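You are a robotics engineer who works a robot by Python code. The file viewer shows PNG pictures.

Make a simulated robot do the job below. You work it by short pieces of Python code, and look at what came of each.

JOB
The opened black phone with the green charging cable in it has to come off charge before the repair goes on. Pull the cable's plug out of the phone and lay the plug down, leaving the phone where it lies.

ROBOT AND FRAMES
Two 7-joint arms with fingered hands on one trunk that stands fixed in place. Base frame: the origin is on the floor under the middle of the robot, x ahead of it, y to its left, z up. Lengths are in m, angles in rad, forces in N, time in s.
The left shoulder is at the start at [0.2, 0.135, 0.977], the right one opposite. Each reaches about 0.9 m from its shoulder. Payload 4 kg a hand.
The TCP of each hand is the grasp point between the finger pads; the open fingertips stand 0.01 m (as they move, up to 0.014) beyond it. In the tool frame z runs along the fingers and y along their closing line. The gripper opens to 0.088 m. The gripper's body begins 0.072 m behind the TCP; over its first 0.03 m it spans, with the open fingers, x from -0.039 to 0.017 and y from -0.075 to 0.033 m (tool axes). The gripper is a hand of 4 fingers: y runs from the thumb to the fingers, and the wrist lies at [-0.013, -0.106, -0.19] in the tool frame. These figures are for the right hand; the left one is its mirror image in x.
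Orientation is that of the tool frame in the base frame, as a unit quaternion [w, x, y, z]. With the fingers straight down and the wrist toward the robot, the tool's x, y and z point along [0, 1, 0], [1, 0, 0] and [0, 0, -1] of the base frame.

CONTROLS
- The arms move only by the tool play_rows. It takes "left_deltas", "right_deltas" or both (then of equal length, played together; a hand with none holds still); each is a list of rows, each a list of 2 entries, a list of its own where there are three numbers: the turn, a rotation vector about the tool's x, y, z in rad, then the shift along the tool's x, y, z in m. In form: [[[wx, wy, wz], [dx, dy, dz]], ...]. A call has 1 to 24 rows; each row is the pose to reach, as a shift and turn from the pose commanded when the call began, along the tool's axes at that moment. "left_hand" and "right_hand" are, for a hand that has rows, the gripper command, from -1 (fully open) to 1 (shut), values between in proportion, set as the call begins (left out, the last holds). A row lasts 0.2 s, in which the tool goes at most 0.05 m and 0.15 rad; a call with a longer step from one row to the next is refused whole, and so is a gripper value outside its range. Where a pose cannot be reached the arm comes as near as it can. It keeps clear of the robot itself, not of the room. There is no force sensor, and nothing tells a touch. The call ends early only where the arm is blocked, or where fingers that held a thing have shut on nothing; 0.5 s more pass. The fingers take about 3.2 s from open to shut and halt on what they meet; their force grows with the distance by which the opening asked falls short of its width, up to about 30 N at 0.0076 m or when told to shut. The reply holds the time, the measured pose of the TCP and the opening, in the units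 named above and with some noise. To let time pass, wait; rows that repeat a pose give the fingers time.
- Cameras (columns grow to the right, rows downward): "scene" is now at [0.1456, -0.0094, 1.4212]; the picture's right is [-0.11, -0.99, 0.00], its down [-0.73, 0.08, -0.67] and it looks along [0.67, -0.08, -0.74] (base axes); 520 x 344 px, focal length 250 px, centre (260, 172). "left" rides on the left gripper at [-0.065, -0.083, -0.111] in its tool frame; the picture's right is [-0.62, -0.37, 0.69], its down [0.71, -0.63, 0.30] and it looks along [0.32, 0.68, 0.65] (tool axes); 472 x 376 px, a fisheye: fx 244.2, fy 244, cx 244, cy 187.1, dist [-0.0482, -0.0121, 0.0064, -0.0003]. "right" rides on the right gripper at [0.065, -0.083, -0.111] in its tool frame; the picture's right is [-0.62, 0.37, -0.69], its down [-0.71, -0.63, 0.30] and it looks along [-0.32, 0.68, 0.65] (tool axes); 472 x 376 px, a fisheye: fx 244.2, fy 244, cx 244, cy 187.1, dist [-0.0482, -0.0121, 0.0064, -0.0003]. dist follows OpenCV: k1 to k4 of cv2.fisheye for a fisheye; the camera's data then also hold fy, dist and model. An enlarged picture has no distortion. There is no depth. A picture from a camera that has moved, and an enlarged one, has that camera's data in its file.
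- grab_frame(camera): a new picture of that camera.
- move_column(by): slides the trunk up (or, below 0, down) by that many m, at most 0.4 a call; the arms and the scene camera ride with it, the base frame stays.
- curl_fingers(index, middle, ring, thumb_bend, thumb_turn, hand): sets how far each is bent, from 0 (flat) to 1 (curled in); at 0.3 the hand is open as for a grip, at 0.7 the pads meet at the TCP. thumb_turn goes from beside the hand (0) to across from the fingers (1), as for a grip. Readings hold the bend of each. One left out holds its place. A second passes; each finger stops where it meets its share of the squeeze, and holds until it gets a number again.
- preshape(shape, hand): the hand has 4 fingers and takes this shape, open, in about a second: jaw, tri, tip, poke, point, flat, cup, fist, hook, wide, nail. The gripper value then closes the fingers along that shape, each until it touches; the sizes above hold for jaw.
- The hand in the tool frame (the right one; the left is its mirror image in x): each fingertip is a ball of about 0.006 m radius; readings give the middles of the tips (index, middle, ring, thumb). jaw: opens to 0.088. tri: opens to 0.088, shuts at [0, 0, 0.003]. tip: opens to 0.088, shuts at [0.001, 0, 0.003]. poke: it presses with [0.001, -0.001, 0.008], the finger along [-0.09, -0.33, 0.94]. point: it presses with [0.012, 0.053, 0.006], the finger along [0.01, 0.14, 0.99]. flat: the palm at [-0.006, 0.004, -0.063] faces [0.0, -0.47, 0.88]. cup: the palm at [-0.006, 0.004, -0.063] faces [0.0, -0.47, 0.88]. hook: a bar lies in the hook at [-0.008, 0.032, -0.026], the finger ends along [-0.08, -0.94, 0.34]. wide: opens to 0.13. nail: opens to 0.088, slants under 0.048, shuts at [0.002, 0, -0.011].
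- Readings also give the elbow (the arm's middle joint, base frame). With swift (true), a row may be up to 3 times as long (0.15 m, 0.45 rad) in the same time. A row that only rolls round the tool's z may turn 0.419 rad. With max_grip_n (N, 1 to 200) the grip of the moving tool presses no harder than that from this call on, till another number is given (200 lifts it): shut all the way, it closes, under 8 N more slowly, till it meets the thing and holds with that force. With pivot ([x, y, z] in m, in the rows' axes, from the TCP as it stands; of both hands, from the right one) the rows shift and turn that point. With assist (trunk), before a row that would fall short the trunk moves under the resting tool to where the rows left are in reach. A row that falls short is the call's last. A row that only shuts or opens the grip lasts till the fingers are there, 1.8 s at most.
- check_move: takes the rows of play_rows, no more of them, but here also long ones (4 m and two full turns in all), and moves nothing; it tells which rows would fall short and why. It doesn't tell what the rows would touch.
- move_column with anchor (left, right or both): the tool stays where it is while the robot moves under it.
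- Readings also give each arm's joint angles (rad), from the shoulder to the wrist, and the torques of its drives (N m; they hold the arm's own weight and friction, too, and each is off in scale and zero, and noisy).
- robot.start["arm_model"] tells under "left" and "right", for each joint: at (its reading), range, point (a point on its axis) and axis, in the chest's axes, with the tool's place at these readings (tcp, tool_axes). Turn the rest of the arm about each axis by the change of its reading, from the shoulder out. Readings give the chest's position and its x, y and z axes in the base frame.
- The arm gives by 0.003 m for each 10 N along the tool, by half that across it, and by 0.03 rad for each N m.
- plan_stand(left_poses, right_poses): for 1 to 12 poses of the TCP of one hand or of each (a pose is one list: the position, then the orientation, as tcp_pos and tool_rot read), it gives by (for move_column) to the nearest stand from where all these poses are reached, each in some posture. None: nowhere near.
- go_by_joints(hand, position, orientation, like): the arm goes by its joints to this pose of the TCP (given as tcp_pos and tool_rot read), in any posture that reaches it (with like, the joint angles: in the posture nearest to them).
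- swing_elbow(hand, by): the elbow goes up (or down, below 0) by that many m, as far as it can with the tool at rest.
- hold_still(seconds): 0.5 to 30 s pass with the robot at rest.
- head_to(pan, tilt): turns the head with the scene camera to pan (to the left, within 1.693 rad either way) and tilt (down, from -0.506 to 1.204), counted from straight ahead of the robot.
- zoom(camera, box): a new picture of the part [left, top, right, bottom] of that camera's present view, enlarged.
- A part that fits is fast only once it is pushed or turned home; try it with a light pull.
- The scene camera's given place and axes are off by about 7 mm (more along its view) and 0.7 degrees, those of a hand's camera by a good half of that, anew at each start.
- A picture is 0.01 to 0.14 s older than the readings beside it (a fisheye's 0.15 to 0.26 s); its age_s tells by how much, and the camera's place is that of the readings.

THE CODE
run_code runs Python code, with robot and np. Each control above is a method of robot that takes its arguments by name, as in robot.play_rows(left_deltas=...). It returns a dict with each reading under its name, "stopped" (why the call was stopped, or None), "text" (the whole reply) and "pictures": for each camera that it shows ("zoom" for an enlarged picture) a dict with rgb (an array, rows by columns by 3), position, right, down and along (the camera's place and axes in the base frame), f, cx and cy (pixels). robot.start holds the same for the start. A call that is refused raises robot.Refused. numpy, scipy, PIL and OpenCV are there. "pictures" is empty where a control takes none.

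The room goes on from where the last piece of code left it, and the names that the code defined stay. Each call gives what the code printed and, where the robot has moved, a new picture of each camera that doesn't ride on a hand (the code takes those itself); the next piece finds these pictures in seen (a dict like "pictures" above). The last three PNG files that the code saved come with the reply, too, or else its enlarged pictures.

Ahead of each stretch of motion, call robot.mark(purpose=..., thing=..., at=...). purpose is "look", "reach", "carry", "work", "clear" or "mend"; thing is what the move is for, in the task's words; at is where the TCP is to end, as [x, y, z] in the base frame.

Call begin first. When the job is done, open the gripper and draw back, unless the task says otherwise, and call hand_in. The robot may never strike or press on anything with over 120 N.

Request:
begin()

```text
The code runs in /workdir/runs/start0.
t: 0.0
left_tcp_pos: [0.5044, 0.3997, 1.0283]
left_tool_rot: [0.0, 0.707, 0.707, -0.001]
left_width: 0.0878
left_shape: jaw
left_bend: [0.3, 0.3, 0.3, 0.3, 0.97]
left_fingertips: [[-0.0047, 0.0489, 0.0019], [0.0092, 0.0505, 0.0041], [0.0235, 0.05, 0.0002], [-0.0002, -0.0503, 0.0013]]
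left_joint angles: [0.878, 0.009, -0.075, 2.054, 0.74, 0.815, -1.401]
left_joint torques: [0.19, -7.79, -0.18, -6.11, 0.36, 0.12, -0.05]
left_elbow: [0.223, 0.1695, 1.3377]
right_tcp_pos: [0.5395, -0.1273, 1.0161]
right_tool_rot: [0.0, 0.707, 0.707, 0.0]
right_width: 0.0874
right_shape: jaw
right_bend: [0.3, 0.3, 0.3, 0.3, 0.97]
right_fingertips: [[0.0053, 0.0488, 0.0023], [-0.0088, 0.0499, 0.003], [-0.0233, 0.0505, 0.0007], [0.0001, -0.0495, 0.0009]]
right_joint angles: [0.098, -0.279, 0.061, 2.368, 0.093, 0.407, -0.106]
right_joint torques: [0.08, -3.15, -0.27, -6.43, 0.05, -0.51, 0.01]
right_elbow: [0.1367, -0.127, 1.3339]
trunk travel left (down, up): [-0.432, 0.338]
chest position: [0.2012, 0.0007, 0.9771]
chest axes: [[1.0, 0.0, -0.001], [0.0, 1.0, -0.0002], [0.001, 0.0002, 1.0]]
head pan, tilt: [-0.113, 0.831]
at 0 s; pictures: scene
```

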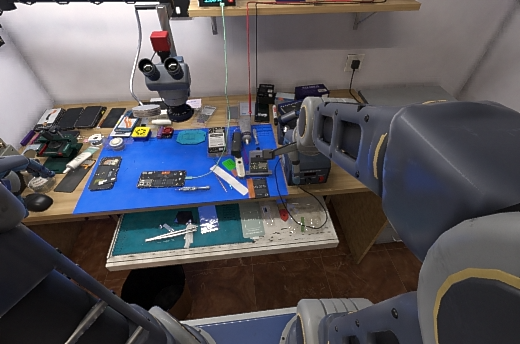

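```python
import numpy as np, json
from PIL import Image
s=robot.start
print(s.keys())
print(s['text'])
print(s['arm_model'])
p=s['pictures']['scene']
print({k:v for k,v in p.items() if k!='rgb'})
r=robot.zoom(camera='scene',box=[60,80,320,252])
Image.fromarray(r['pictures']['zoom']['rgb']).save('z1.png')
print({k:v for k,v in r['pictures']['zoom'].items() if k!='rgb'})
r=robot.zoom(camera='scene',box=[130,145,230,211])
Image.fromarray(r['pictures']['zoom']['rgb']).save('z2.png')
print({k:v for k,v in r['pictures']['zoom'].items() if k!='rgb'}, r['pictures']['zoom']['rgb'].shape)
```

```text
dict_keys(['stopped', 'text', 't', 'left_tcp_pos', 'left_tool_rot', 'left_width', 'left_shape', 'left_bend', 'left_fingertips', 'left_joint angles', 'left_joint torques', 'left_elbow', 'right_tcp_pos', 'right_tool_rot', 'right_width', 'right_shape', 'right_bend', 'right_fingertips', 'right_joint angles', 'right_joint torques', 'right_elbow', 'trunk travel left (down, up)', 'chest position', 'chest axes', 'head pan, tilt', 'pictures', 'arm_model'])
t: 0.0
left_tcp_pos: [0.5044, 0.3997, 1.0283]
left_tool_rot: [0.0, 0.707, 0.707, -0.001]
left_width: 0.0878
left_shape: jaw
left_bend: [0.3, 0.3, 0.3, 0.3, 0.97]
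left_fingertips: [[-0.0047, 0.0489, 0.0019], [0.0092, 0.0505, 0.0041], [0.0235, 0.05, 0.0002], [-0.0002, -0.0503, 0.0013]]
left_joint angles: [0.878, 0.009, -0.075, 2.054, 0.74, 0.815, -1.401]
left_joint torques: [0.19, -7.79, -0.18, -6.11, 0.36, 0.12, -0.05]
left_elbow: [0.223, 0.1695, 1.3377]
right_tcp_pos: [0.5395, -0.1273, 1.0161]
right_tool_rot: [0.0, 0.707, 0.707, 0.0]
right_width: 0.0874
right_shape: jaw
right_bend: [0.3, 0.3, 0.3, 0.3, 0.97]
right_fingertips: [[0.0053, 0.0488, 0.0023], [-0.0088, 0.0499, 0.003], [-0.0233, 0.0505, 0.0007], [0.0001, -0.0495, 0.0009]]
right_joint angles: [0.098, -0.279, 0.061, 2.368, 0.093, 0.407, -0.106]
right_joint torques: [0.08, -3.15, -0.27, -6.43, 0.05, -0.51, 0.01]
right_elbow: [0.1367, -0.127, 1.3339]
trunk travel left (down, up): [-0.432, 0.338]
chest position: [0.2012, 0.0007, 0.9771]
chest axes: [[1.0, 0.0, -0.001], [0.0, 1.0, -0.0002], [0.001, 0.0002, 1.0]]
head pan, tilt: [-0.113, 0.831]
{'left': {'at': [0.8772, 0.00942, -0.07505, 2.05443, 0.73967, 0.81577, -1.40132], 'range': [[-2.16421, 2.16421], [-1.46608, 2.05949], [-2.56563, 2.56563], [0.03491, 2.56563], [-2.86234, 2.86234], [-2.00713, 2.00713], [-3.00197, 3.00197]], 'point': [[-0.0008, 0.1349, -0.1495], [-0.001, 0.1348, 0.0005], [-0.0004, 0.1356, 0.1086], [0.0223, 0.1676, 0.3606], [0.0847, 0.2552, 0.3448], [0.1957, 0.4113, 0.2421], [0.2379, 0.4113, 0.1862]], 'axis': [[-0.001, -0.0002, 1.0], [-0.7689, 0.6393, -0.0007], [-0.0051, -0.0071, -1.0], [-0.8147, 0.5798, 0.0], [-0.5109, -0.7179, 0.4728], [-0.7866, 0.1686, -0.594], [-0.6027, -0.0002, 0.798]], 'slides': [False, False, False, False, False, False, False], 'tcp': [0.3019, 0.3987, 0.0524], 'tool_axes': [[-0.0001, 1.0, 0.0002], [1.0, 0.0001, 0.0011], [0.0011, 0.0002, -1.0]]}, 'right': {'at': [0.09809, -0.27838, 0.06178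, 2.36911, 0.0932, 0.40631, -0.10647], 'range': [[-2.16421, 2.16421], [-1.46608, 2.05949], [-2.56563, 2.56563], [0.03491, 2.56563], [-2.86234, 2.86234], [-2.00713, 2.00713], [-3.00197, 3.00197]], 'point': [[-0.0008, -0.1351, -0.1495], [-0.001, -0.1352, 0.0005], [-0.0307, -0.1323, 0.1044], [-0.0644, -0.1267, 0.3571], [0.0427, -0.1312, 0.3384], [0.2312, -0.1403, 0.2306], [0.2733, -0.1403, 0.1747]], 'axis': [[0.001, 0.0002, -1.0], [0.0979, 0.9952, 0.0003], [-0.2745, 0.0268, 0.9612], [0.0387, 0.9991, -0.0167], [0.8671, -0.0419, -0.4963], [0.0848, 0.9943, 0.0641], [0.6026, 0.0001, -0.798]], 'slides': [False, False, False, False, False, False, False], 'tcp': [0.3373, -0.1277, 0.0409], 'tool_axes': [[-0.0001, 1.0, 0.0001], [1.0, 0.0001, 0.001], [0.001, 0.0001, -1.0]]}}
{'position': array([ 0.1456, -0.0094,  1.4212]), 'right': array([-1.140e-01, -9.935e-01,  3.000e-04]), 'down': array([-0.7347,  0.0841, -0.6731]), 'along': array([ 0.6687, -0.077 , -0.7395]), 'f': 249.5, 'cx': 260.0, 'cy': 172.0, 'age_s': 0.105}
{'position': array([ 0.1456, -0.0094,  1.4212]), 'right': array([-1.140e-01, -9.935e-01,  3.000e-04]), 'down': array([-0.7347,  0.0841, -0.6731]), 'along': array([ 0.6687, -0.077 , -0.7395]), 'f': 499.1, 'cx': 400.0, 'cy': 184.0, 'age_s': 0.105}
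{'position': array([ 0.1456, -0.0094,  1.4212]), 'right': array([-1.140e-01, -9.935e-01,  3.000e-04]), 'down': array([-0.7347,  0.0841, -0.6731]), 'along': array([ 0.6687, -0.077 , -0.7395]), 'f': 1297.6, 'cx': 676.0, 'cy': 140.8, 'age_s': 0.105} (344, 520, 3)
at 0 s; pictures: z1.png, z2.png
```

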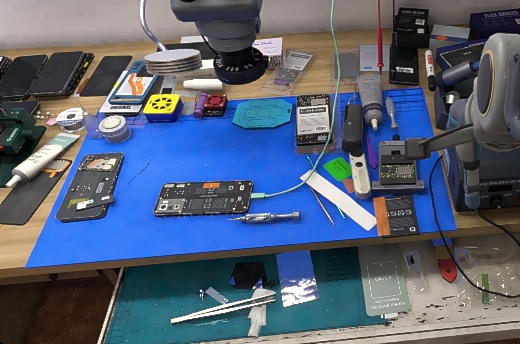

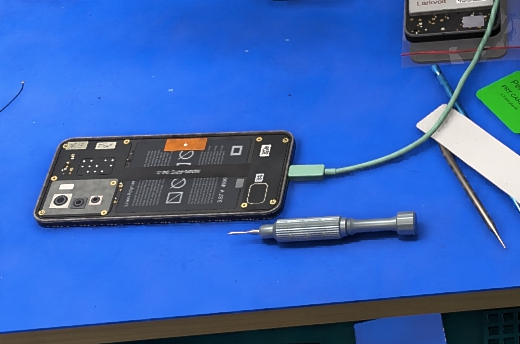

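```python
def sv(p,n,scale=2):
    im=Image.fromarray(p['rgb']); im=im.resize((im.width*scale,im.height*scale),Image.LANCZOS); im.save(n)
def meta(p): return {k:v for k,v in p.items() if k!='rgb'}
L0=robot.grab_frame(camera='left')['pictures']['left']; sv(L0,'l.png'); print(meta(L0))
R0=robot.grab_frame(camera='right')['pictures']['right']; sv(R0,'r.png'); print(meta(R0))
Z0=robot.zoom(camera='scene',box=[135,150,222,208])['pictures']['zoom']; sv(Z0,'z.png'); print(meta(Z0))
```

```text
{'position': array([0.4219, 0.3333, 1.1392]), 'right': array([-0.3686, -0.6199, -0.6927]), 'down': array([-0.6299,  0.7146, -0.3044]), 'along': array([ 0.6837,  0.3241, -0.6538]), 'f': 244.2, 'cx': 244.0, 'cy': 187.1, 'fy': 244.0, 'dist': array([-0.0482, -0.0121,  0.0064, -0.0003]), 'model': 'fisheye', 'age_s': 0.191}
{'position': array([ 0.4555, -0.0613,  1.1272]), 'right': array([ 0.3685, -0.6205,  0.6923]), 'down': array([-0.6307, -0.714 , -0.3041]), 'along': array([ 0.683 , -0.3245, -0.6544]), 'f': 244.2, 'cx': 244.0, 'cy': 187.1, 'fy': 244.0, 'dist': array([-0.0482, -0.0121,  0.0064, -0.0003]), 'model': 'fisheye', 'age_s': 0.205}
{'position': array([ 0.1456, -0.0094,  1.4212]), 'right': array([-1.140e-01, -9.935e-01,  3.000e-04]), 'down': array([-0.7347,  0.0841, -0.6731]), 'along': array([ 0.6687, -0.077 , -0.7395]), 'f': 1480.0, 'cx': 743.4, 'cy': 130.5, 'age_s': 0.105}
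at 0 s; pictures: l.png, r.png, z.png
```

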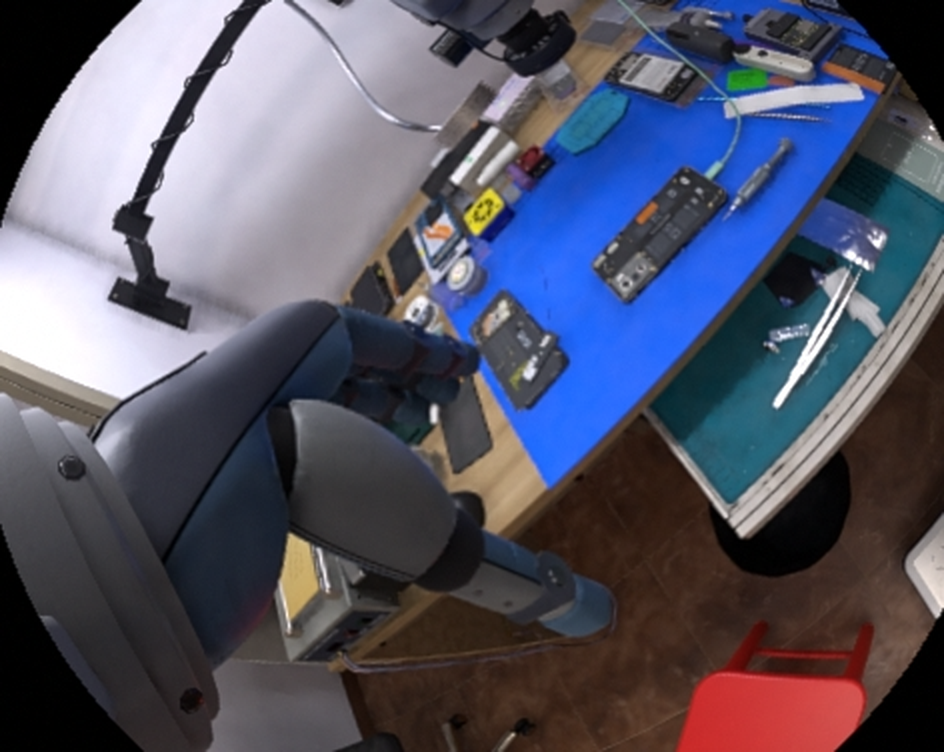

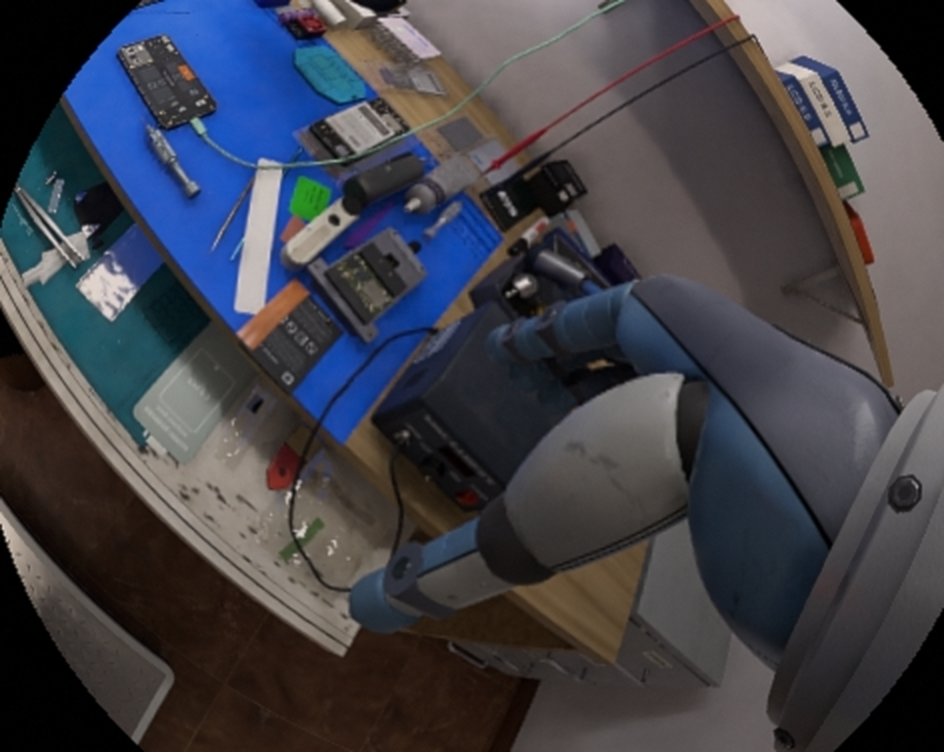

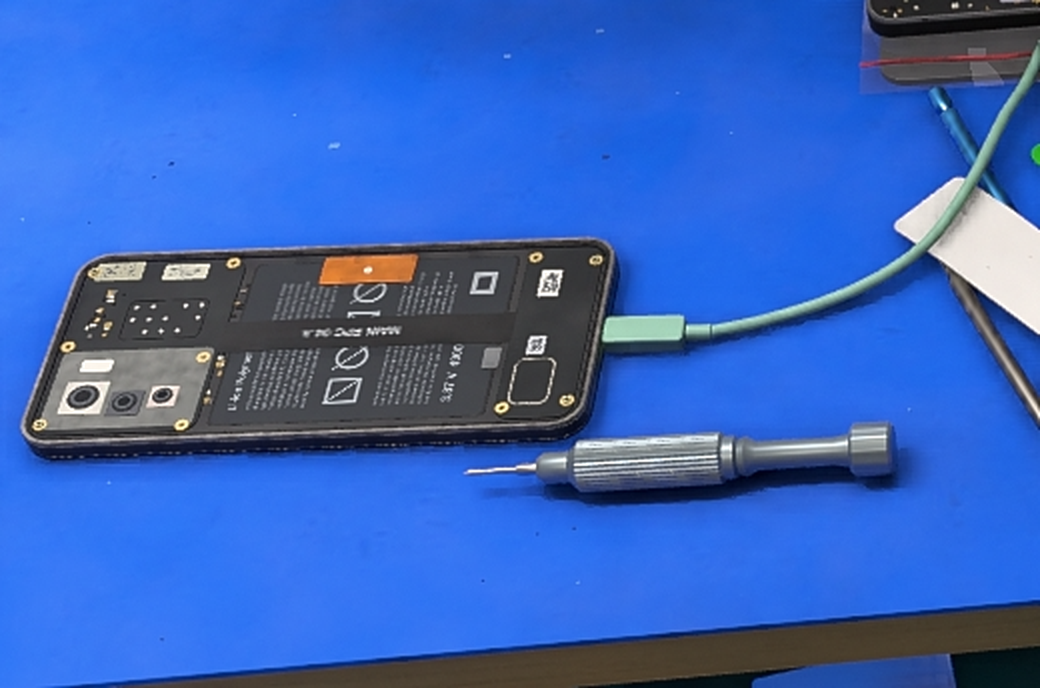

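```python
ZL=robot.zoom(camera='left',box=[285,55,410,155])['pictures']['zoom']; sv(ZL,'l.png'); print(meta(ZL),ZL['rgb'].shape)
ZR=robot.zoom(camera='right',box=[40,10,160,106])['pictures']['zoom']; sv(ZR,'r.png'); print(meta(ZR),ZR['rgb'].shape)
```

```text
{'position': array([0.4219, 0.3333, 1.1392]), 'right': array([-0.3686, -0.6199, -0.6927]), 'down': array([-0.6299,  0.7146, -0.3044]), 'along': array([ 0.6837,  0.3241, -0.6538]), 'f': 565.5, 'cx': -96.9, 'cy': 500.1, 'age_s': 0.191} (472, 472, 3)
{'position': array([ 0.4555, -0.0613,  1.1272]), 'right': array([ 0.3685, -0.6205,  0.6923]), 'down': array([-0.6307, -0.714 , -0.3041]), 'along': array([ 0.683 , -0.3245, -0.6544]), 'f': 265.3, 'cx': 568.7, 'cy': 568.7, 'age_s': 0.205} (472, 472, 3)
at 0 s; pictures: l.png, r.png
```

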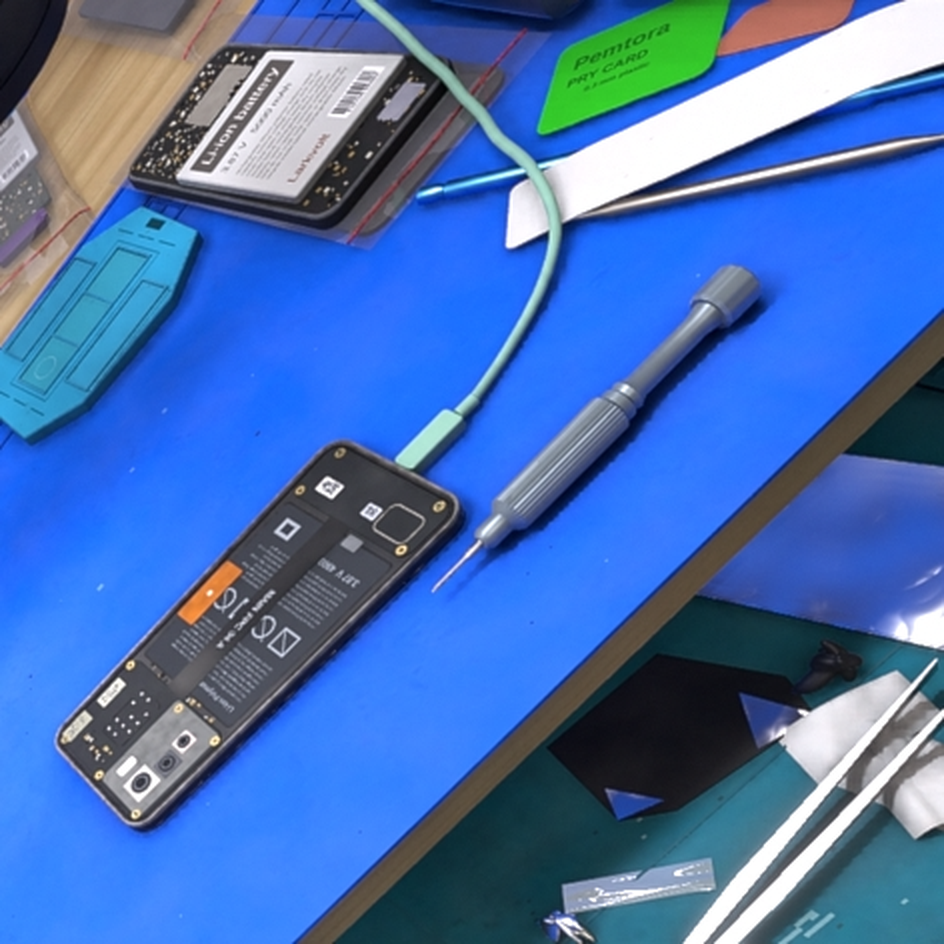

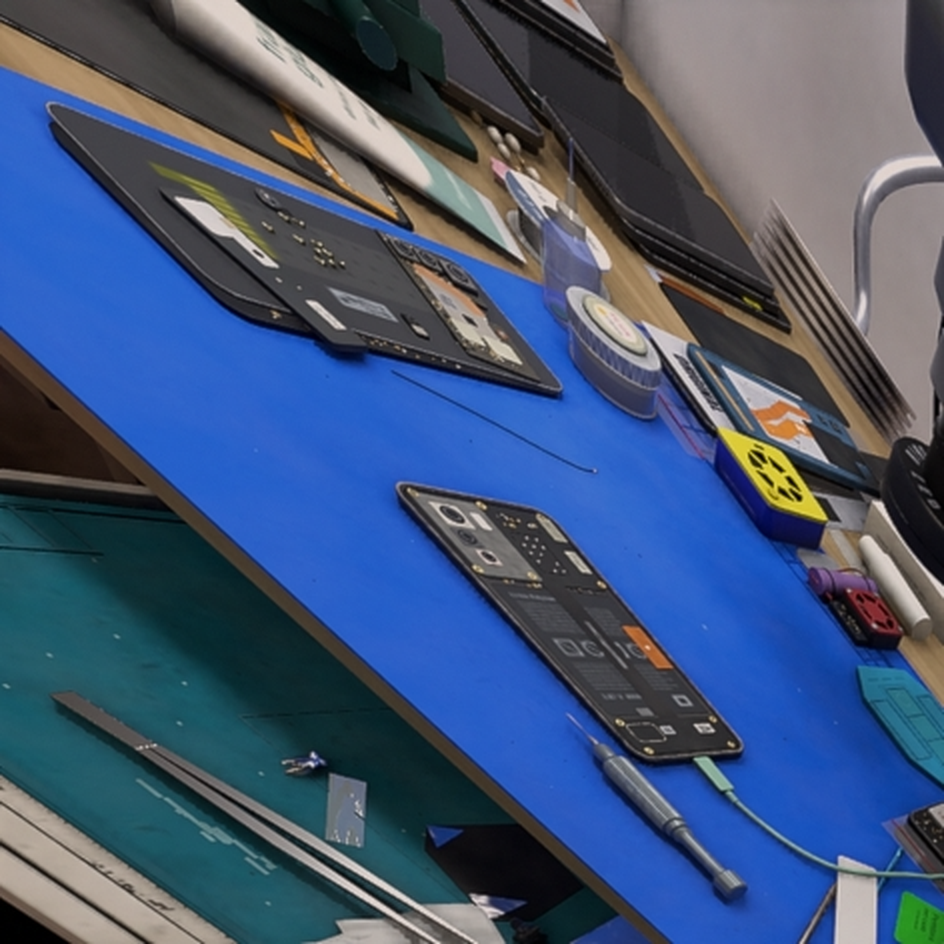

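```python
def ray(p,u,v,sc=2):
    u=u/sc; v=v/sc
    d=p['along']+p['right']*(u-p['cx'])/p['f']+p['down']*(v-p['cy'])/p['f']
    return np.array(p['position']),d/np.linalg.norm(d)
def tri(rs):
    A=np.zeros((3,3));b=np.zeros(3)
    for o,d in rs:
        M=np.eye(3)-np.outer(d,d);A+=M;b+=M@o
    x=np.linalg.solve(A,b)
    return x,[np.linalg.norm(np.cross(x-o,d)) for o,d in rs]
def onz(p,u,v,z,sc=2):
    o,d=ray(p,u,v,sc); return o+d*(z-o[2])/d[2]
def proj(p,x,sc=2):
    d=np.array(x)-p['position']; z=d@p['along']
    return np.array([p['cx']+p['f']*(d@p['right'])/z,p['cy']+p['f']*(d@p['down'])/z])*sc
np.set_printoptions(precision=4,suppress=True)
S=dict(A=(567,400),B=(596,260),C=(40,425),D=(68,346),E=(233,263),F=(203,357),G=(181,425),H=(501,408),I=(536,257),dot=(368,270))
Lp=dict(A=(439,506),B=(340,453),C=(135,814),D=(99,775),E=(130,665),F=(179,708),G=(215,741),H=(401,550),I=(300,490),dot=(210,593))
Rp=dict(A=(648,750),B=(731,746),C=(411,492),D=(481,507),E=(603,586),F=(533,575),G=(478,569),H=(621,722),I=(712,718),dot=(648,647))
for k in S:
    a,b,c=ray(Z0,*S[k]),ray(ZL,*Lp[k]),ray(ZR,*Rp[k])
    x,e=tri([a,b,c]); print(k,x,np.array(e),'LR',tri([b,c])[0],'SL',tri([a,b])[0])
```

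```text
A [0.7252 0.1956 0.7648] [0.0078 0.0054 0.0029] LR [0.7266 0.197  0.7688] SL [0.73   0.1943 0.7576]
B [0.7808 0.1922 0.7639] [0.0078 0.0057 0.0024] LR [0.7825 0.1935 0.7674] SL [0.7852 0.1912 0.7582]
C [0.7311 0.3443 0.7657] [0.0069 0.005  0.0022] LR [0.7326 0.3452 0.7688] SL [0.7383 0.346  0.7561]
D [0.761  0.3424 0.7653] [0.0066 0.0048 0.002 ] LR [0.7626 0.3434 0.7681] SL [0.7671 0.3437 0.7575]
E [0.791  0.3004 0.7648] [0.0075 0.005  0.0026] LR [0.793  0.3015 0.7677] SL [0.7956 0.3008 0.7584]
F [0.7527 0.3024 0.7658] [0.0075 0.0046 0.003 ] LR [0.7545 0.3034 0.7691] SL [0.7581 0.3029 0.758 ]
G [0.7272 0.3041 0.7652] [0.0071 0.0048 0.0026] LR [0.7288 0.305  0.7686] SL [0.7327 0.3047 0.7572]
H [0.7246 0.214  0.7647] [0.0079 0.0051 0.0031] LR [0.7262 0.2152 0.7686] SL [0.7289 0.2131 0.7578]
I [0.783  0.2104 0.7654] [0.0082 0.0053 0.0032] LR [0.7848 0.212  0.769 ] SL [0.7883 0.2095 0.7582]
dot [0.7832 0.2597 0.7654] [0.0078 0.0049 0.0031] LR [0.7851 0.2611 0.7686] SL [0.7882 0.2596 0.7583]
at 0 s; pictures: none, as the robot has not moved
```

```python
ZL2=robot.zoom(camera='left',box=[335,62,385,112])['pictures']['zoom']; sv(ZL2,'l.png'); print(meta(ZL2))
ZR2=robot.zoom(camera='right',box=[72,38,122,88])['pictures']['zoom']; sv(ZR2,'r.png'); print(meta(ZR2))
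Z2=robot.zoom(camera='scene',box=[90,0,350,172])['pictures']['zoom']; sv(Z2,'z.png'); print(meta(Z2))
```

```text
{'position': array([0.4219, 0.3333, 1.1392]), 'right': array([-0.3686, -0.6199, -0.6927]), 'down': array([-0.6299,  0.7146, -0.3044]), 'along': array([ 0.6837,  0.3241, -0.6538]), 'f': 1315.0, 'cx': -539.7, 'cy': 907.8, 'age_s': 0.191}
{'position': array([ 0.4555, -0.0613,  1.1272]), 'right': array([ 0.3685, -0.6205,  0.6923]), 'down': array([-0.6307, -0.714 , -0.3041]), 'along': array([ 0.683 , -0.3245, -0.6544]), 'f': 881.3, 'cx': 1001.0, 'cy': 885.4, 'age_s': 0.205}
{'position': array([ 0.1456, -0.0094,  1.4212]), 'right': array([-0.114 , -0.9935,  0.0003]), 'down': array([-0.7347,  0.0841, -0.6731]), 'along': array([ 0.6687, -0.077 , -0.7395]), 'f': 499.1, 'cx': 340.0, 'cy': 344.0, 'age_s': 0.105}
at 0 s; pictures: l.png, r.png, z.png
```

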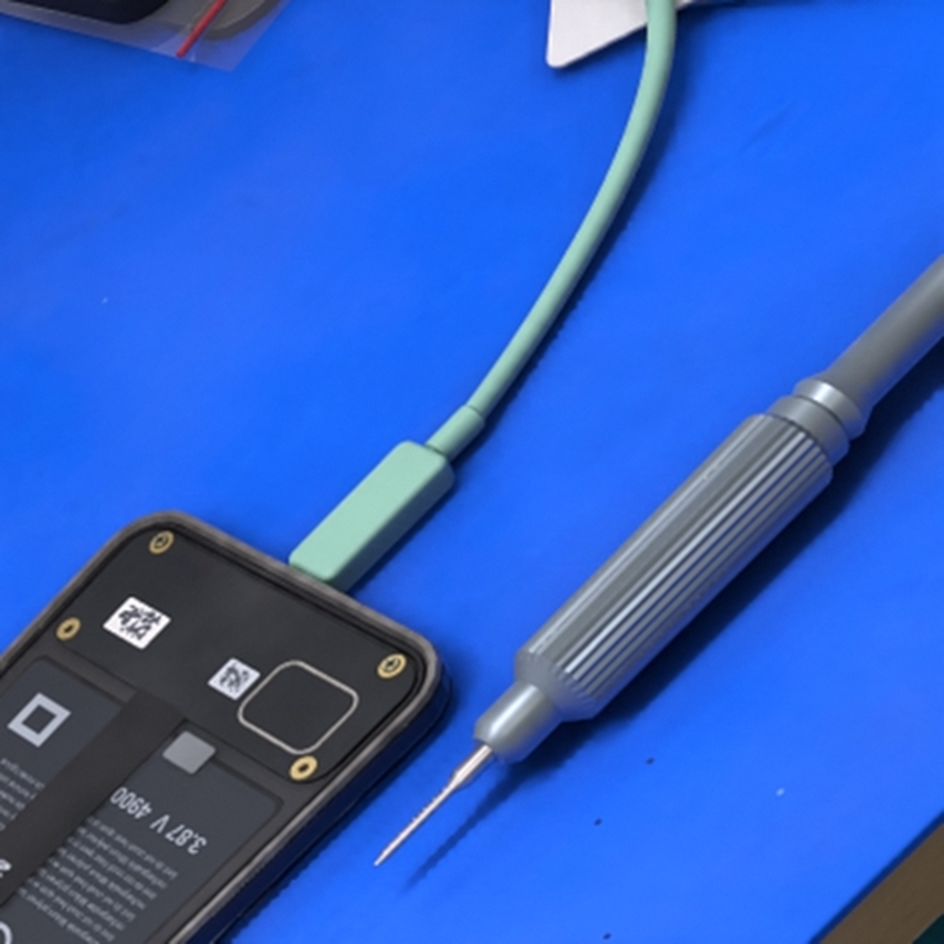

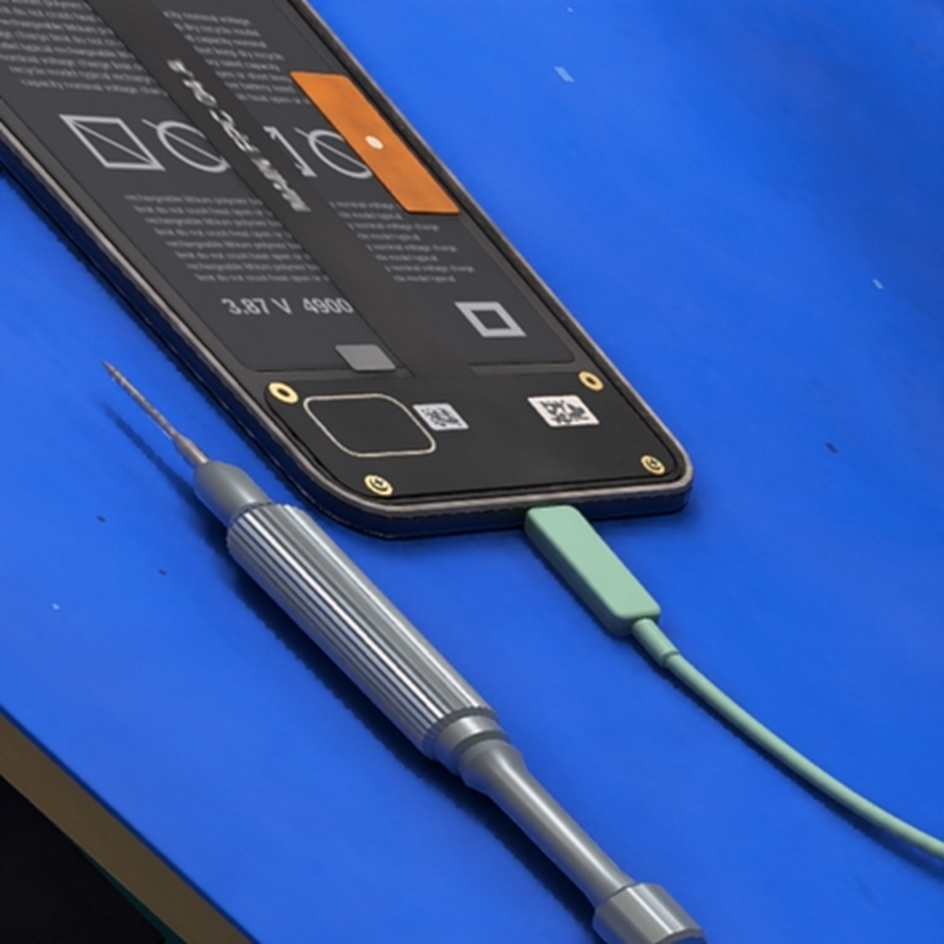

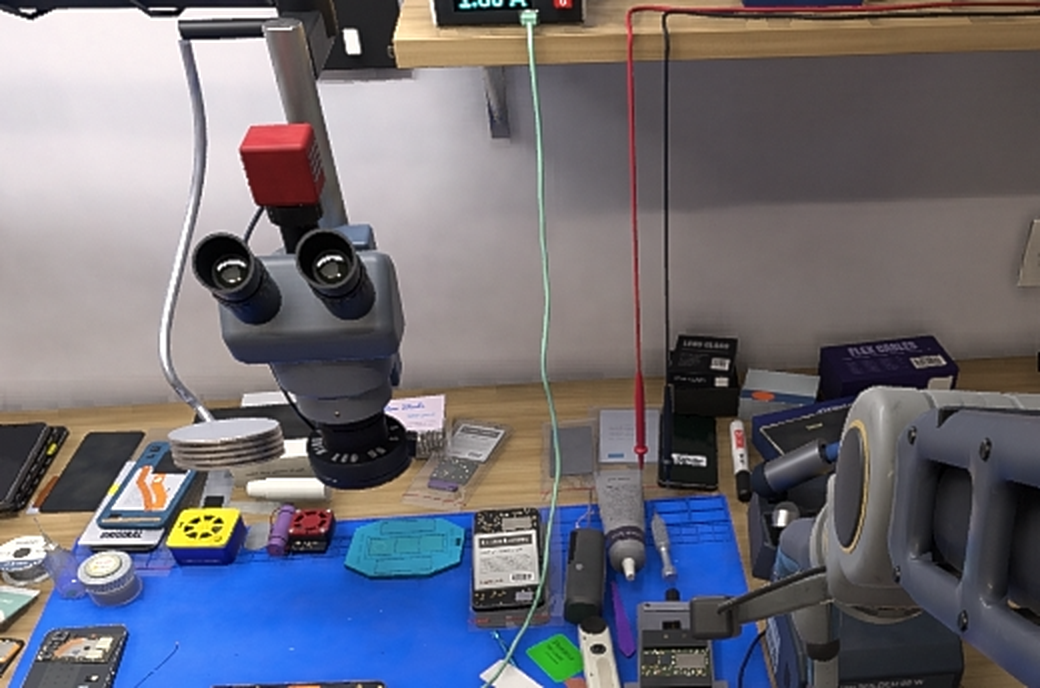

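```python
ZL3=robot.zoom(camera='left',box=[150,0,320,90])['pictures']['zoom']; sv(ZL3,'l.png'); print(meta(ZL3))
ZR3=robot.zoom(camera='right',box=[130,0,330,40])['pictures']['zoom']; sv(ZR3,'r.png'); print(meta(ZR3))
ZL4=robot.zoom(camera='left',box=[100,0,330,20])['pictures']['zoom']; sv(ZL4,'l2.png'); print(meta(ZL4))
```

```text
{'position': array([0.4219, 0.3333, 1.1392]), 'right': array([-0.3686, -0.6199, -0.6927]), 'down': array([-0.6299,  0.7146, -0.3044]), 'along': array([ 0.6837,  0.3241, -0.6538]), 'f': 471.8, 'cx': 264.9, 'cy': 599.9, 'age_s': 0.191}
{'position': array([ 0.4555, -0.0613,  1.1272]), 'right': array([ 0.3685, -0.6205,  0.6923]), 'down': array([-0.6307, -0.714 , -0.3041]), 'along': array([ 0.683 , -0.3245, -0.6544]), 'f': 386.1, 'cx': 276.6, 'cy': 599.7, 'age_s': 0.205}
{'position': array([0.4219, 0.3333, 1.1392]), 'right': array([-0.3686, -0.6199, -0.6927]), 'down': array([-0.6299,  0.7146, -0.3044]), 'along': array([ 0.6837,  0.3241, -0.6538]), 'f': 312.3, 'cx': 313.9, 'cy': 573.4, 'age_s': 0.191}
at 0 s; pictures: l.png, r.png, l2.png
```

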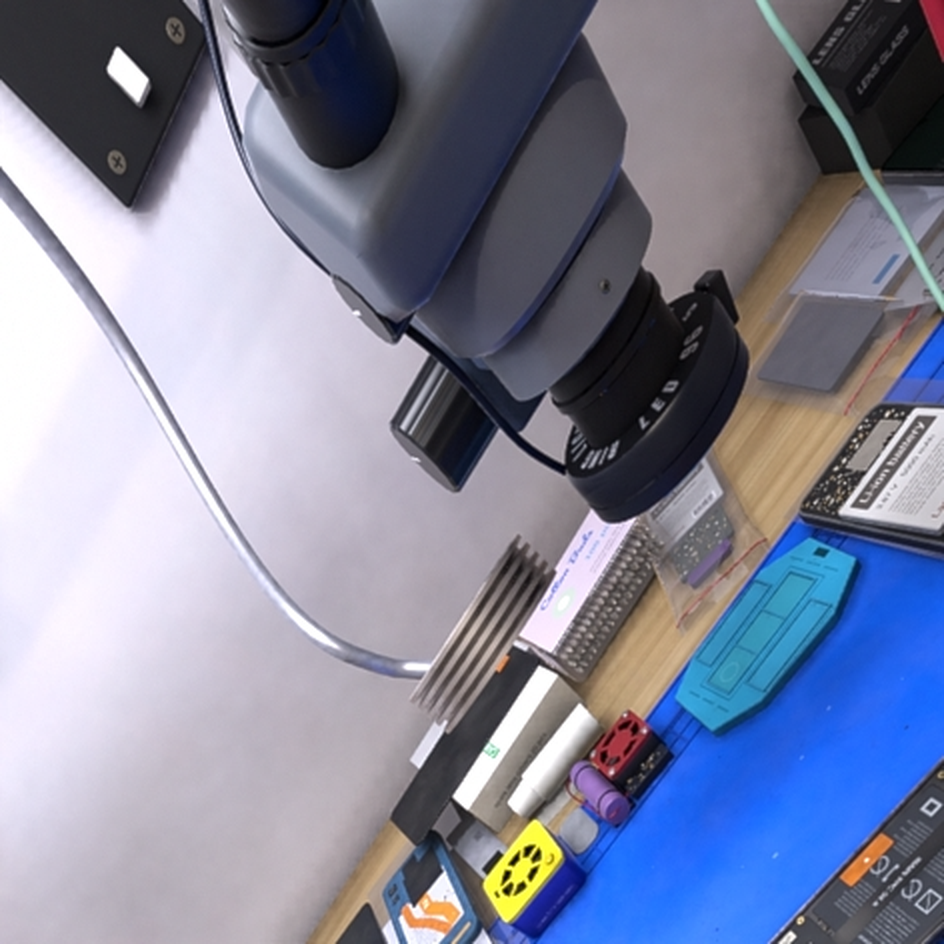

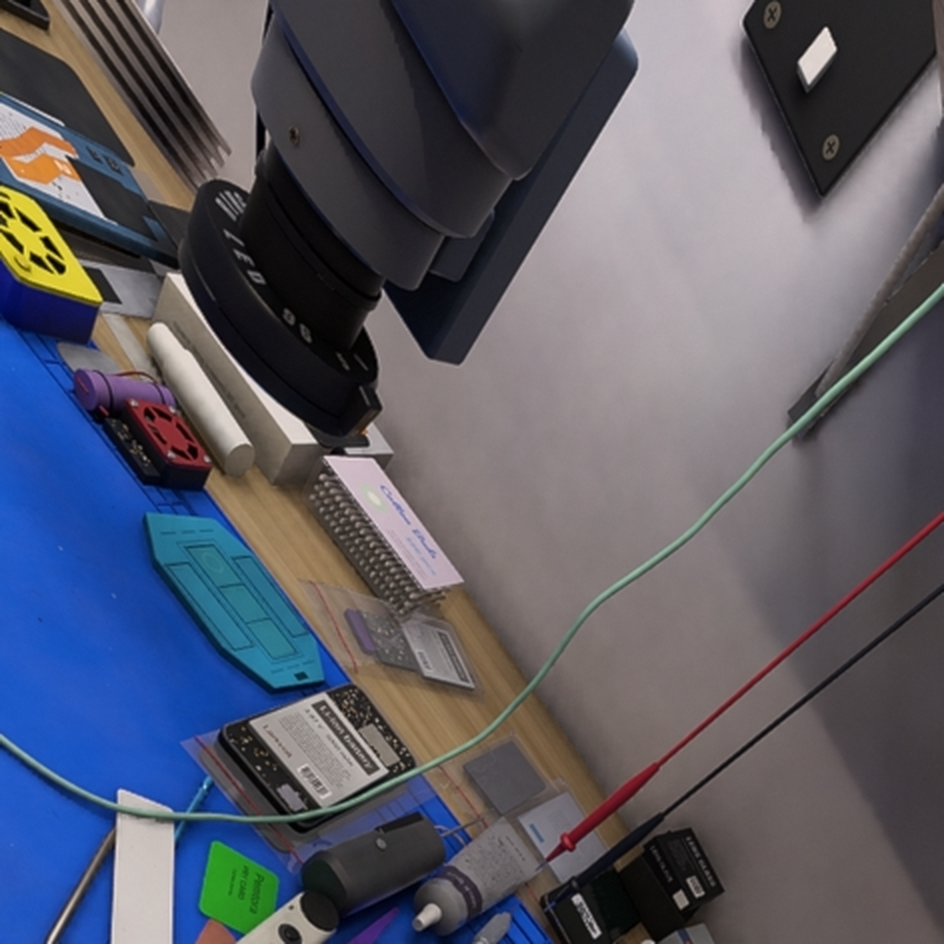

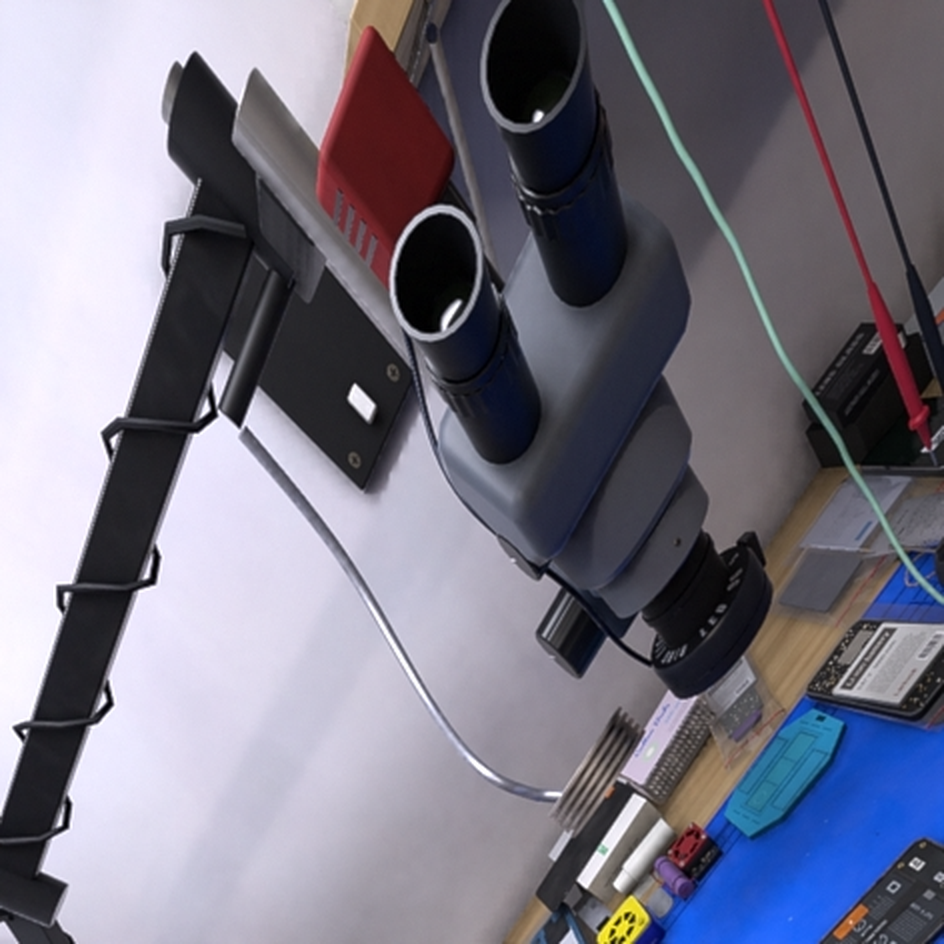

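```python
print('scope screw',tri([ray(Z2,338,413),ray(ZL3,604,286),ray(ZR3,293,134)]))
print('eyeL',tri([ray(Z2,222,264),ray(ZL4,436,272)]))
print('eyeR',tri([ray(Z2,325,259),ray(ZL4,535,55)]))
print('LED E',tri([ray(Z2,342,457),ray(ZL3,657,408),ray(ZR3,250,272)]))
print('lamp',tri([ray(Z2,226,445),ray(ZL3,485,635)]))
print('screws',tri([ray(ZL2,391,666),ray(ZR2,378,485)]),tri([ray(ZL2,161,542),ray(ZR2,653,465)]))
print('mat specks',tri([ray(ZL2,650,761),ray(ZR2,162,572)]),tri([ray(ZL2,599,822),ray(ZR2,101,519)]),tri([ray(ZL2,780,792),ray(ZR2,56,606)]),tri([ray(ZL2,105,300),ray(ZR2,830,448)]))
zt=0.767
print('plug top L',[onz(ZL2,*q,zt) for q in [(290,557),(328,580),(408,440),(449,461)]])
print('plug top R',[onz(ZR2,*q,zt) for q in [(528,510),(572,506),(615,617),(660,611)]])
print('driver tip',tri([ray(ZL2,376,864),ray(ZR2,106,362)]))
print('driver collar',tri([ray(ZL2,825,405),ray(ZR2,478,750)]))
print('driver front',tri([ray(ZL2,555,678),ray(ZR2,265,530)]))
for q in [(720,328),(780,315),(850,290),(900,265),(940,225),(975,170),(1000,120),(1035,50)]:
    print(onz(Z0,*q,0.753))
```

```text
scope screw (array([0.8617, 0.1842, 0.9918]), [np.float64(0.00767704755865666), np.float64(0.005046874233365199), np.float64(0.002925880776239667)])
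eyeL (array([0.816 , 0.2159, 1.1314]), [np.float64(0.005285305133622511), np.float64(0.005285305133622603)])
eyeR (array([0.818 , 0.1506, 1.1307]), [np.float64(0.005343704846736781), np.float64(0.005343704846736993)])
LED E (array([0.8746, 0.1908, 0.9434]), [np.float64(0.006362057770285489), np.float64(0.004468315131842647), np.float64(0.0021657422634265705)])
lamp (array([0.9189, 0.2967, 0.9318]), [np.float64(0.005293687599078407), np.float64(0.005293687599078406)])
screws (array([0.7269, 0.1969, 0.7686]), [np.float64(0.0017737387827304876), np.float64(0.001773738782730653)]) (array([0.7824, 0.1937, 0.7684]), [np.float64(0.001549330680607135), np.float64(0.0015493306806071846)])
mat specks (array([0.6848, 0.1921, 0.7618]), [np.float64(0.001914667712555473), np.float64(0.0019146677125554455)]) (array([0.6838, 0.2022, 0.7618]), [np.float64(0.0018224860131471734), np.float64(0.0018224860131471178)]) (array([0.6655, 0.1892, 0.7619]), [np.float64(0.0019240055951819618), np.float64(0.001924005595182211)]) (array([0.8013, 0.1743, 0.7948]), [np.float64(0.0028967421220034706), np.float64(0.002896742122003583)])
plug top L [array([0.7617, 0.1874, 0.767 ]), array([0.7523, 0.1883, 0.767 ]), array([0.7598, 0.1652, 0.767 ]), array([0.7504, 0.1661, 0.767 ])]
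plug top R [array([0.7484, 0.1887, 0.767 ]), array([0.7575, 0.1882, 0.767 ]), array([0.7457, 0.166 , 0.767 ]), array([0.7555, 0.1654, 0.767 ])]
driver tip (array([0.7025, 0.2227, 0.769 ]), [np.float64(0.0016220860452850394), np.float64(0.0016220860452851689)])
driver collar (array([0.6986, 0.1458, 0.7721]), [np.float64(0.002043789298533202), np.float64(0.0020437892985331672)])
driver front (array([0.7006, 0.1904, 0.7707]), [np.float64(0.0020665782059147834), np.float64(0.002066578205914792)])
[0.749 0.152 0.753]
[0.7522 0.1344 0.753 ]
[0.76   0.1138 0.753 ]
[0.7685 0.0989 0.753 ]
[0.7839 0.087  0.753 ]
[0.8065 0.0763 0.753 ]
[0.8279 0.0684 0.753 ]
[0.8591 0.0569 0.753 ]
at 0 s; pictures: none, as the robot has not moved
```

```python
from scipy.spatial.transform import Rotation as Rot, Slerp
def q2R(q): return Rot.from_quat([q[1],q[2],q[3],q[0]]).as_matrix()
def R2q(R): 
    q=Rot.from_matrix(R).as_quat(); return [q[3],q[0],q[1],q[2]]
Rdown=np.array([[0,1,0],[1,0,0],[0,0,-1.]]).T
def Rz(a): return Rot.from_euler('z',a,degrees=True).as_matrix()
cmd={h:[np.array(s[h+'_tcp_pos']),Rdown.copy()] for h in ('left','right')}
def ease(n):
    t=np.arange(1,n+1)/n; return 0.5-0.5*np.cos(np.pi*t)
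def path(h,p1,R1,n,via=None,e=None):
    p0,R0_=cmd[h]; rv=Rot.from_matrix(R0_.T@R1).as_rotvec(); out=[]
    for t in (ease(n) if e is None else e):
        p=p0+(np.array(p1)-p0)*t if via is None else (1-t)**2*p0+2*t*(1-t)*np.array(via)+t*t*np.array(p1)
        out.append((p,R0_@Rot.from_rotvec(rv*t).as_matrix()))
    return out
def rows(h,poses):
    p0,R0_=cmd[h]
    return [[Rot.from_matrix(R0_.T@R).as_rotvec().tolist(),(R0_.T@(p-p0)).tolist()] for p,R in poses]
log=[]
def play(left=None,right=None,**kw):
    if left: kw['left_deltas']=rows('left',left)
    if right: kw['right_deltas']=rows('right',right)
    r=robot.play_rows(**kw); log.append(r)
    if left: cmd['left']=[left[-1][0].copy(),left[-1][1].copy()]
    if right: cmd['right']=[right[-1][0].copy(),right[-1][1].copy()]
    print(r['text']); print('stopped:',r['stopped']); print('cmd',cmd['left'][0],cmd['right'][0])
    return r
RL=Rz(-45)@Rdown; RR=Rz(-2.8)@Rdown
pl=path('left',[0.757,0.325,0.815],RL,13,via=[0.70,0.345,0.93])
pr=path('right',[0.750,0.174,0.815],RR,13,via=[0.68,0.09,0.94])
c=robot.check_move(left_deltas=rows('left',pl+[(np.array([0.76,0.322,0.77]),RL)]*2),right_deltas=rows('right',pr+[(np.array([0.753,0.175,0.755]),RR),(np.array([0.753,0.135,0.755]),RR)]))
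print(c['text'])
g=robot.grab_frame(camera='scene'); print(g.keys()); print(g['text'])
```

```text
every row is in reach
left fingertips at the last pose, as now bent (base frame): [[0.79, 0.283, 0.769], [0.8, 0.292, 0.768], [0.81, 0.302, 0.771], [0.723, 0.357, 0.77]]
right fingertips at the last pose, as now bent (base frame): [[0.801, 0.137, 0.754], [0.801, 0.123, 0.753], [0.801, 0.109, 0.756], [0.702, 0.137, 0.755]]
dict_keys(['stopped', 'text', 'taken', 'pictures'])
taken
at 0 s; pictures: scene
```

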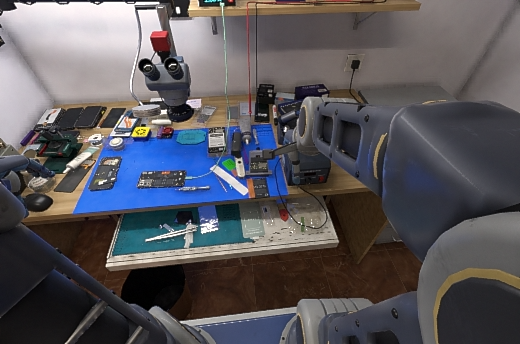

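```python
JL=robot.zoom(camera='left',box=[190,150,330,330])['pictures']['zoom']
JR=robot.zoom(camera='right',box=[160,150,300,330])['pictures']['zoom']
robot.mark(purpose='reach',thing='the opened black phone',at=[0.757,0.325,0.815])
r1=robot.preshape(shape='poke',hand='left')
robot.mark(purpose='reach',thing="the green cable's plug",at=[0.750,0.174,0.815])
r2=robot.preshape(shape='nail',hand='right'); print(r2['text'])
PL=robot.zoom(camera='left',box=[150,130,350,330])['pictures']['zoom']; sv(PL,'l.png')
PR=robot.zoom(camera='right',box=[150,130,350,330])['pictures']['zoom']; sv(PR,'r.png')
```

```text
t: 2.5
left_tcp_pos: [0.5045, 0.4, 1.0285]
left_tool_rot: [0.0, 0.707, 0.707, -0.001]
left_width: 0.0
left_shape: poke
left_bend: [0.71, 0.93, 0.95, 1.0, 1.0]
left_fingertips: [[-0.0014, 0.0007, 0.0029], [0.0065, -0.0032, -0.0391], [0.0216, -0.0059, -0.0462], [-0.0049, -0.0031, -0.0339]]
left_joint angles: [0.878, 0.01, -0.075, 2.053, 0.738, 0.817, -1.4]
left_joint torques: [0.14, -7.77, -0.02, -6.1, 0.34, 0.09, -0.05]
left_elbow: [0.223, 0.1695, 1.3377]
right_tcp_pos: [0.5395, -0.1271, 1.0163]
right_tool_rot: [0.0, 0.707, 0.707, 0.0]
right_width: 0.088
right_shape: nail
right_bend: [0.31, 0.9, 0.92, 0.33, 0.97]
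right_fingertips: [[0.0001, 0.0491, 0.0022], [-0.0084, -0.0037, -0.0342], [-0.0211, -0.0064, -0.042], [0.0001, -0.0495, 0.0009]]
right_joint angles: [0.099, -0.278, 0.063, 2.368, 0.093, 0.408, -0.105]
right_joint torques: [0.11, -3.11, -0.28, -6.42, 0.08, -0.49, 0.0]
right_elbow: [0.1361, -0.1264, 1.3335]
trunk travel left (down, up): [-0.432, 0.338]
chest position: [0.2012, 0.0007, 0.9771]
chest axes: [[1.0, 0.0, -0.001], [0.0, 1.0, -0.0002], [0.001, 0.0002, 1.0]]
head pan, tilt: [-0.113, 0.831]
at 2 s; pictures: scene, l.png, r.png
```

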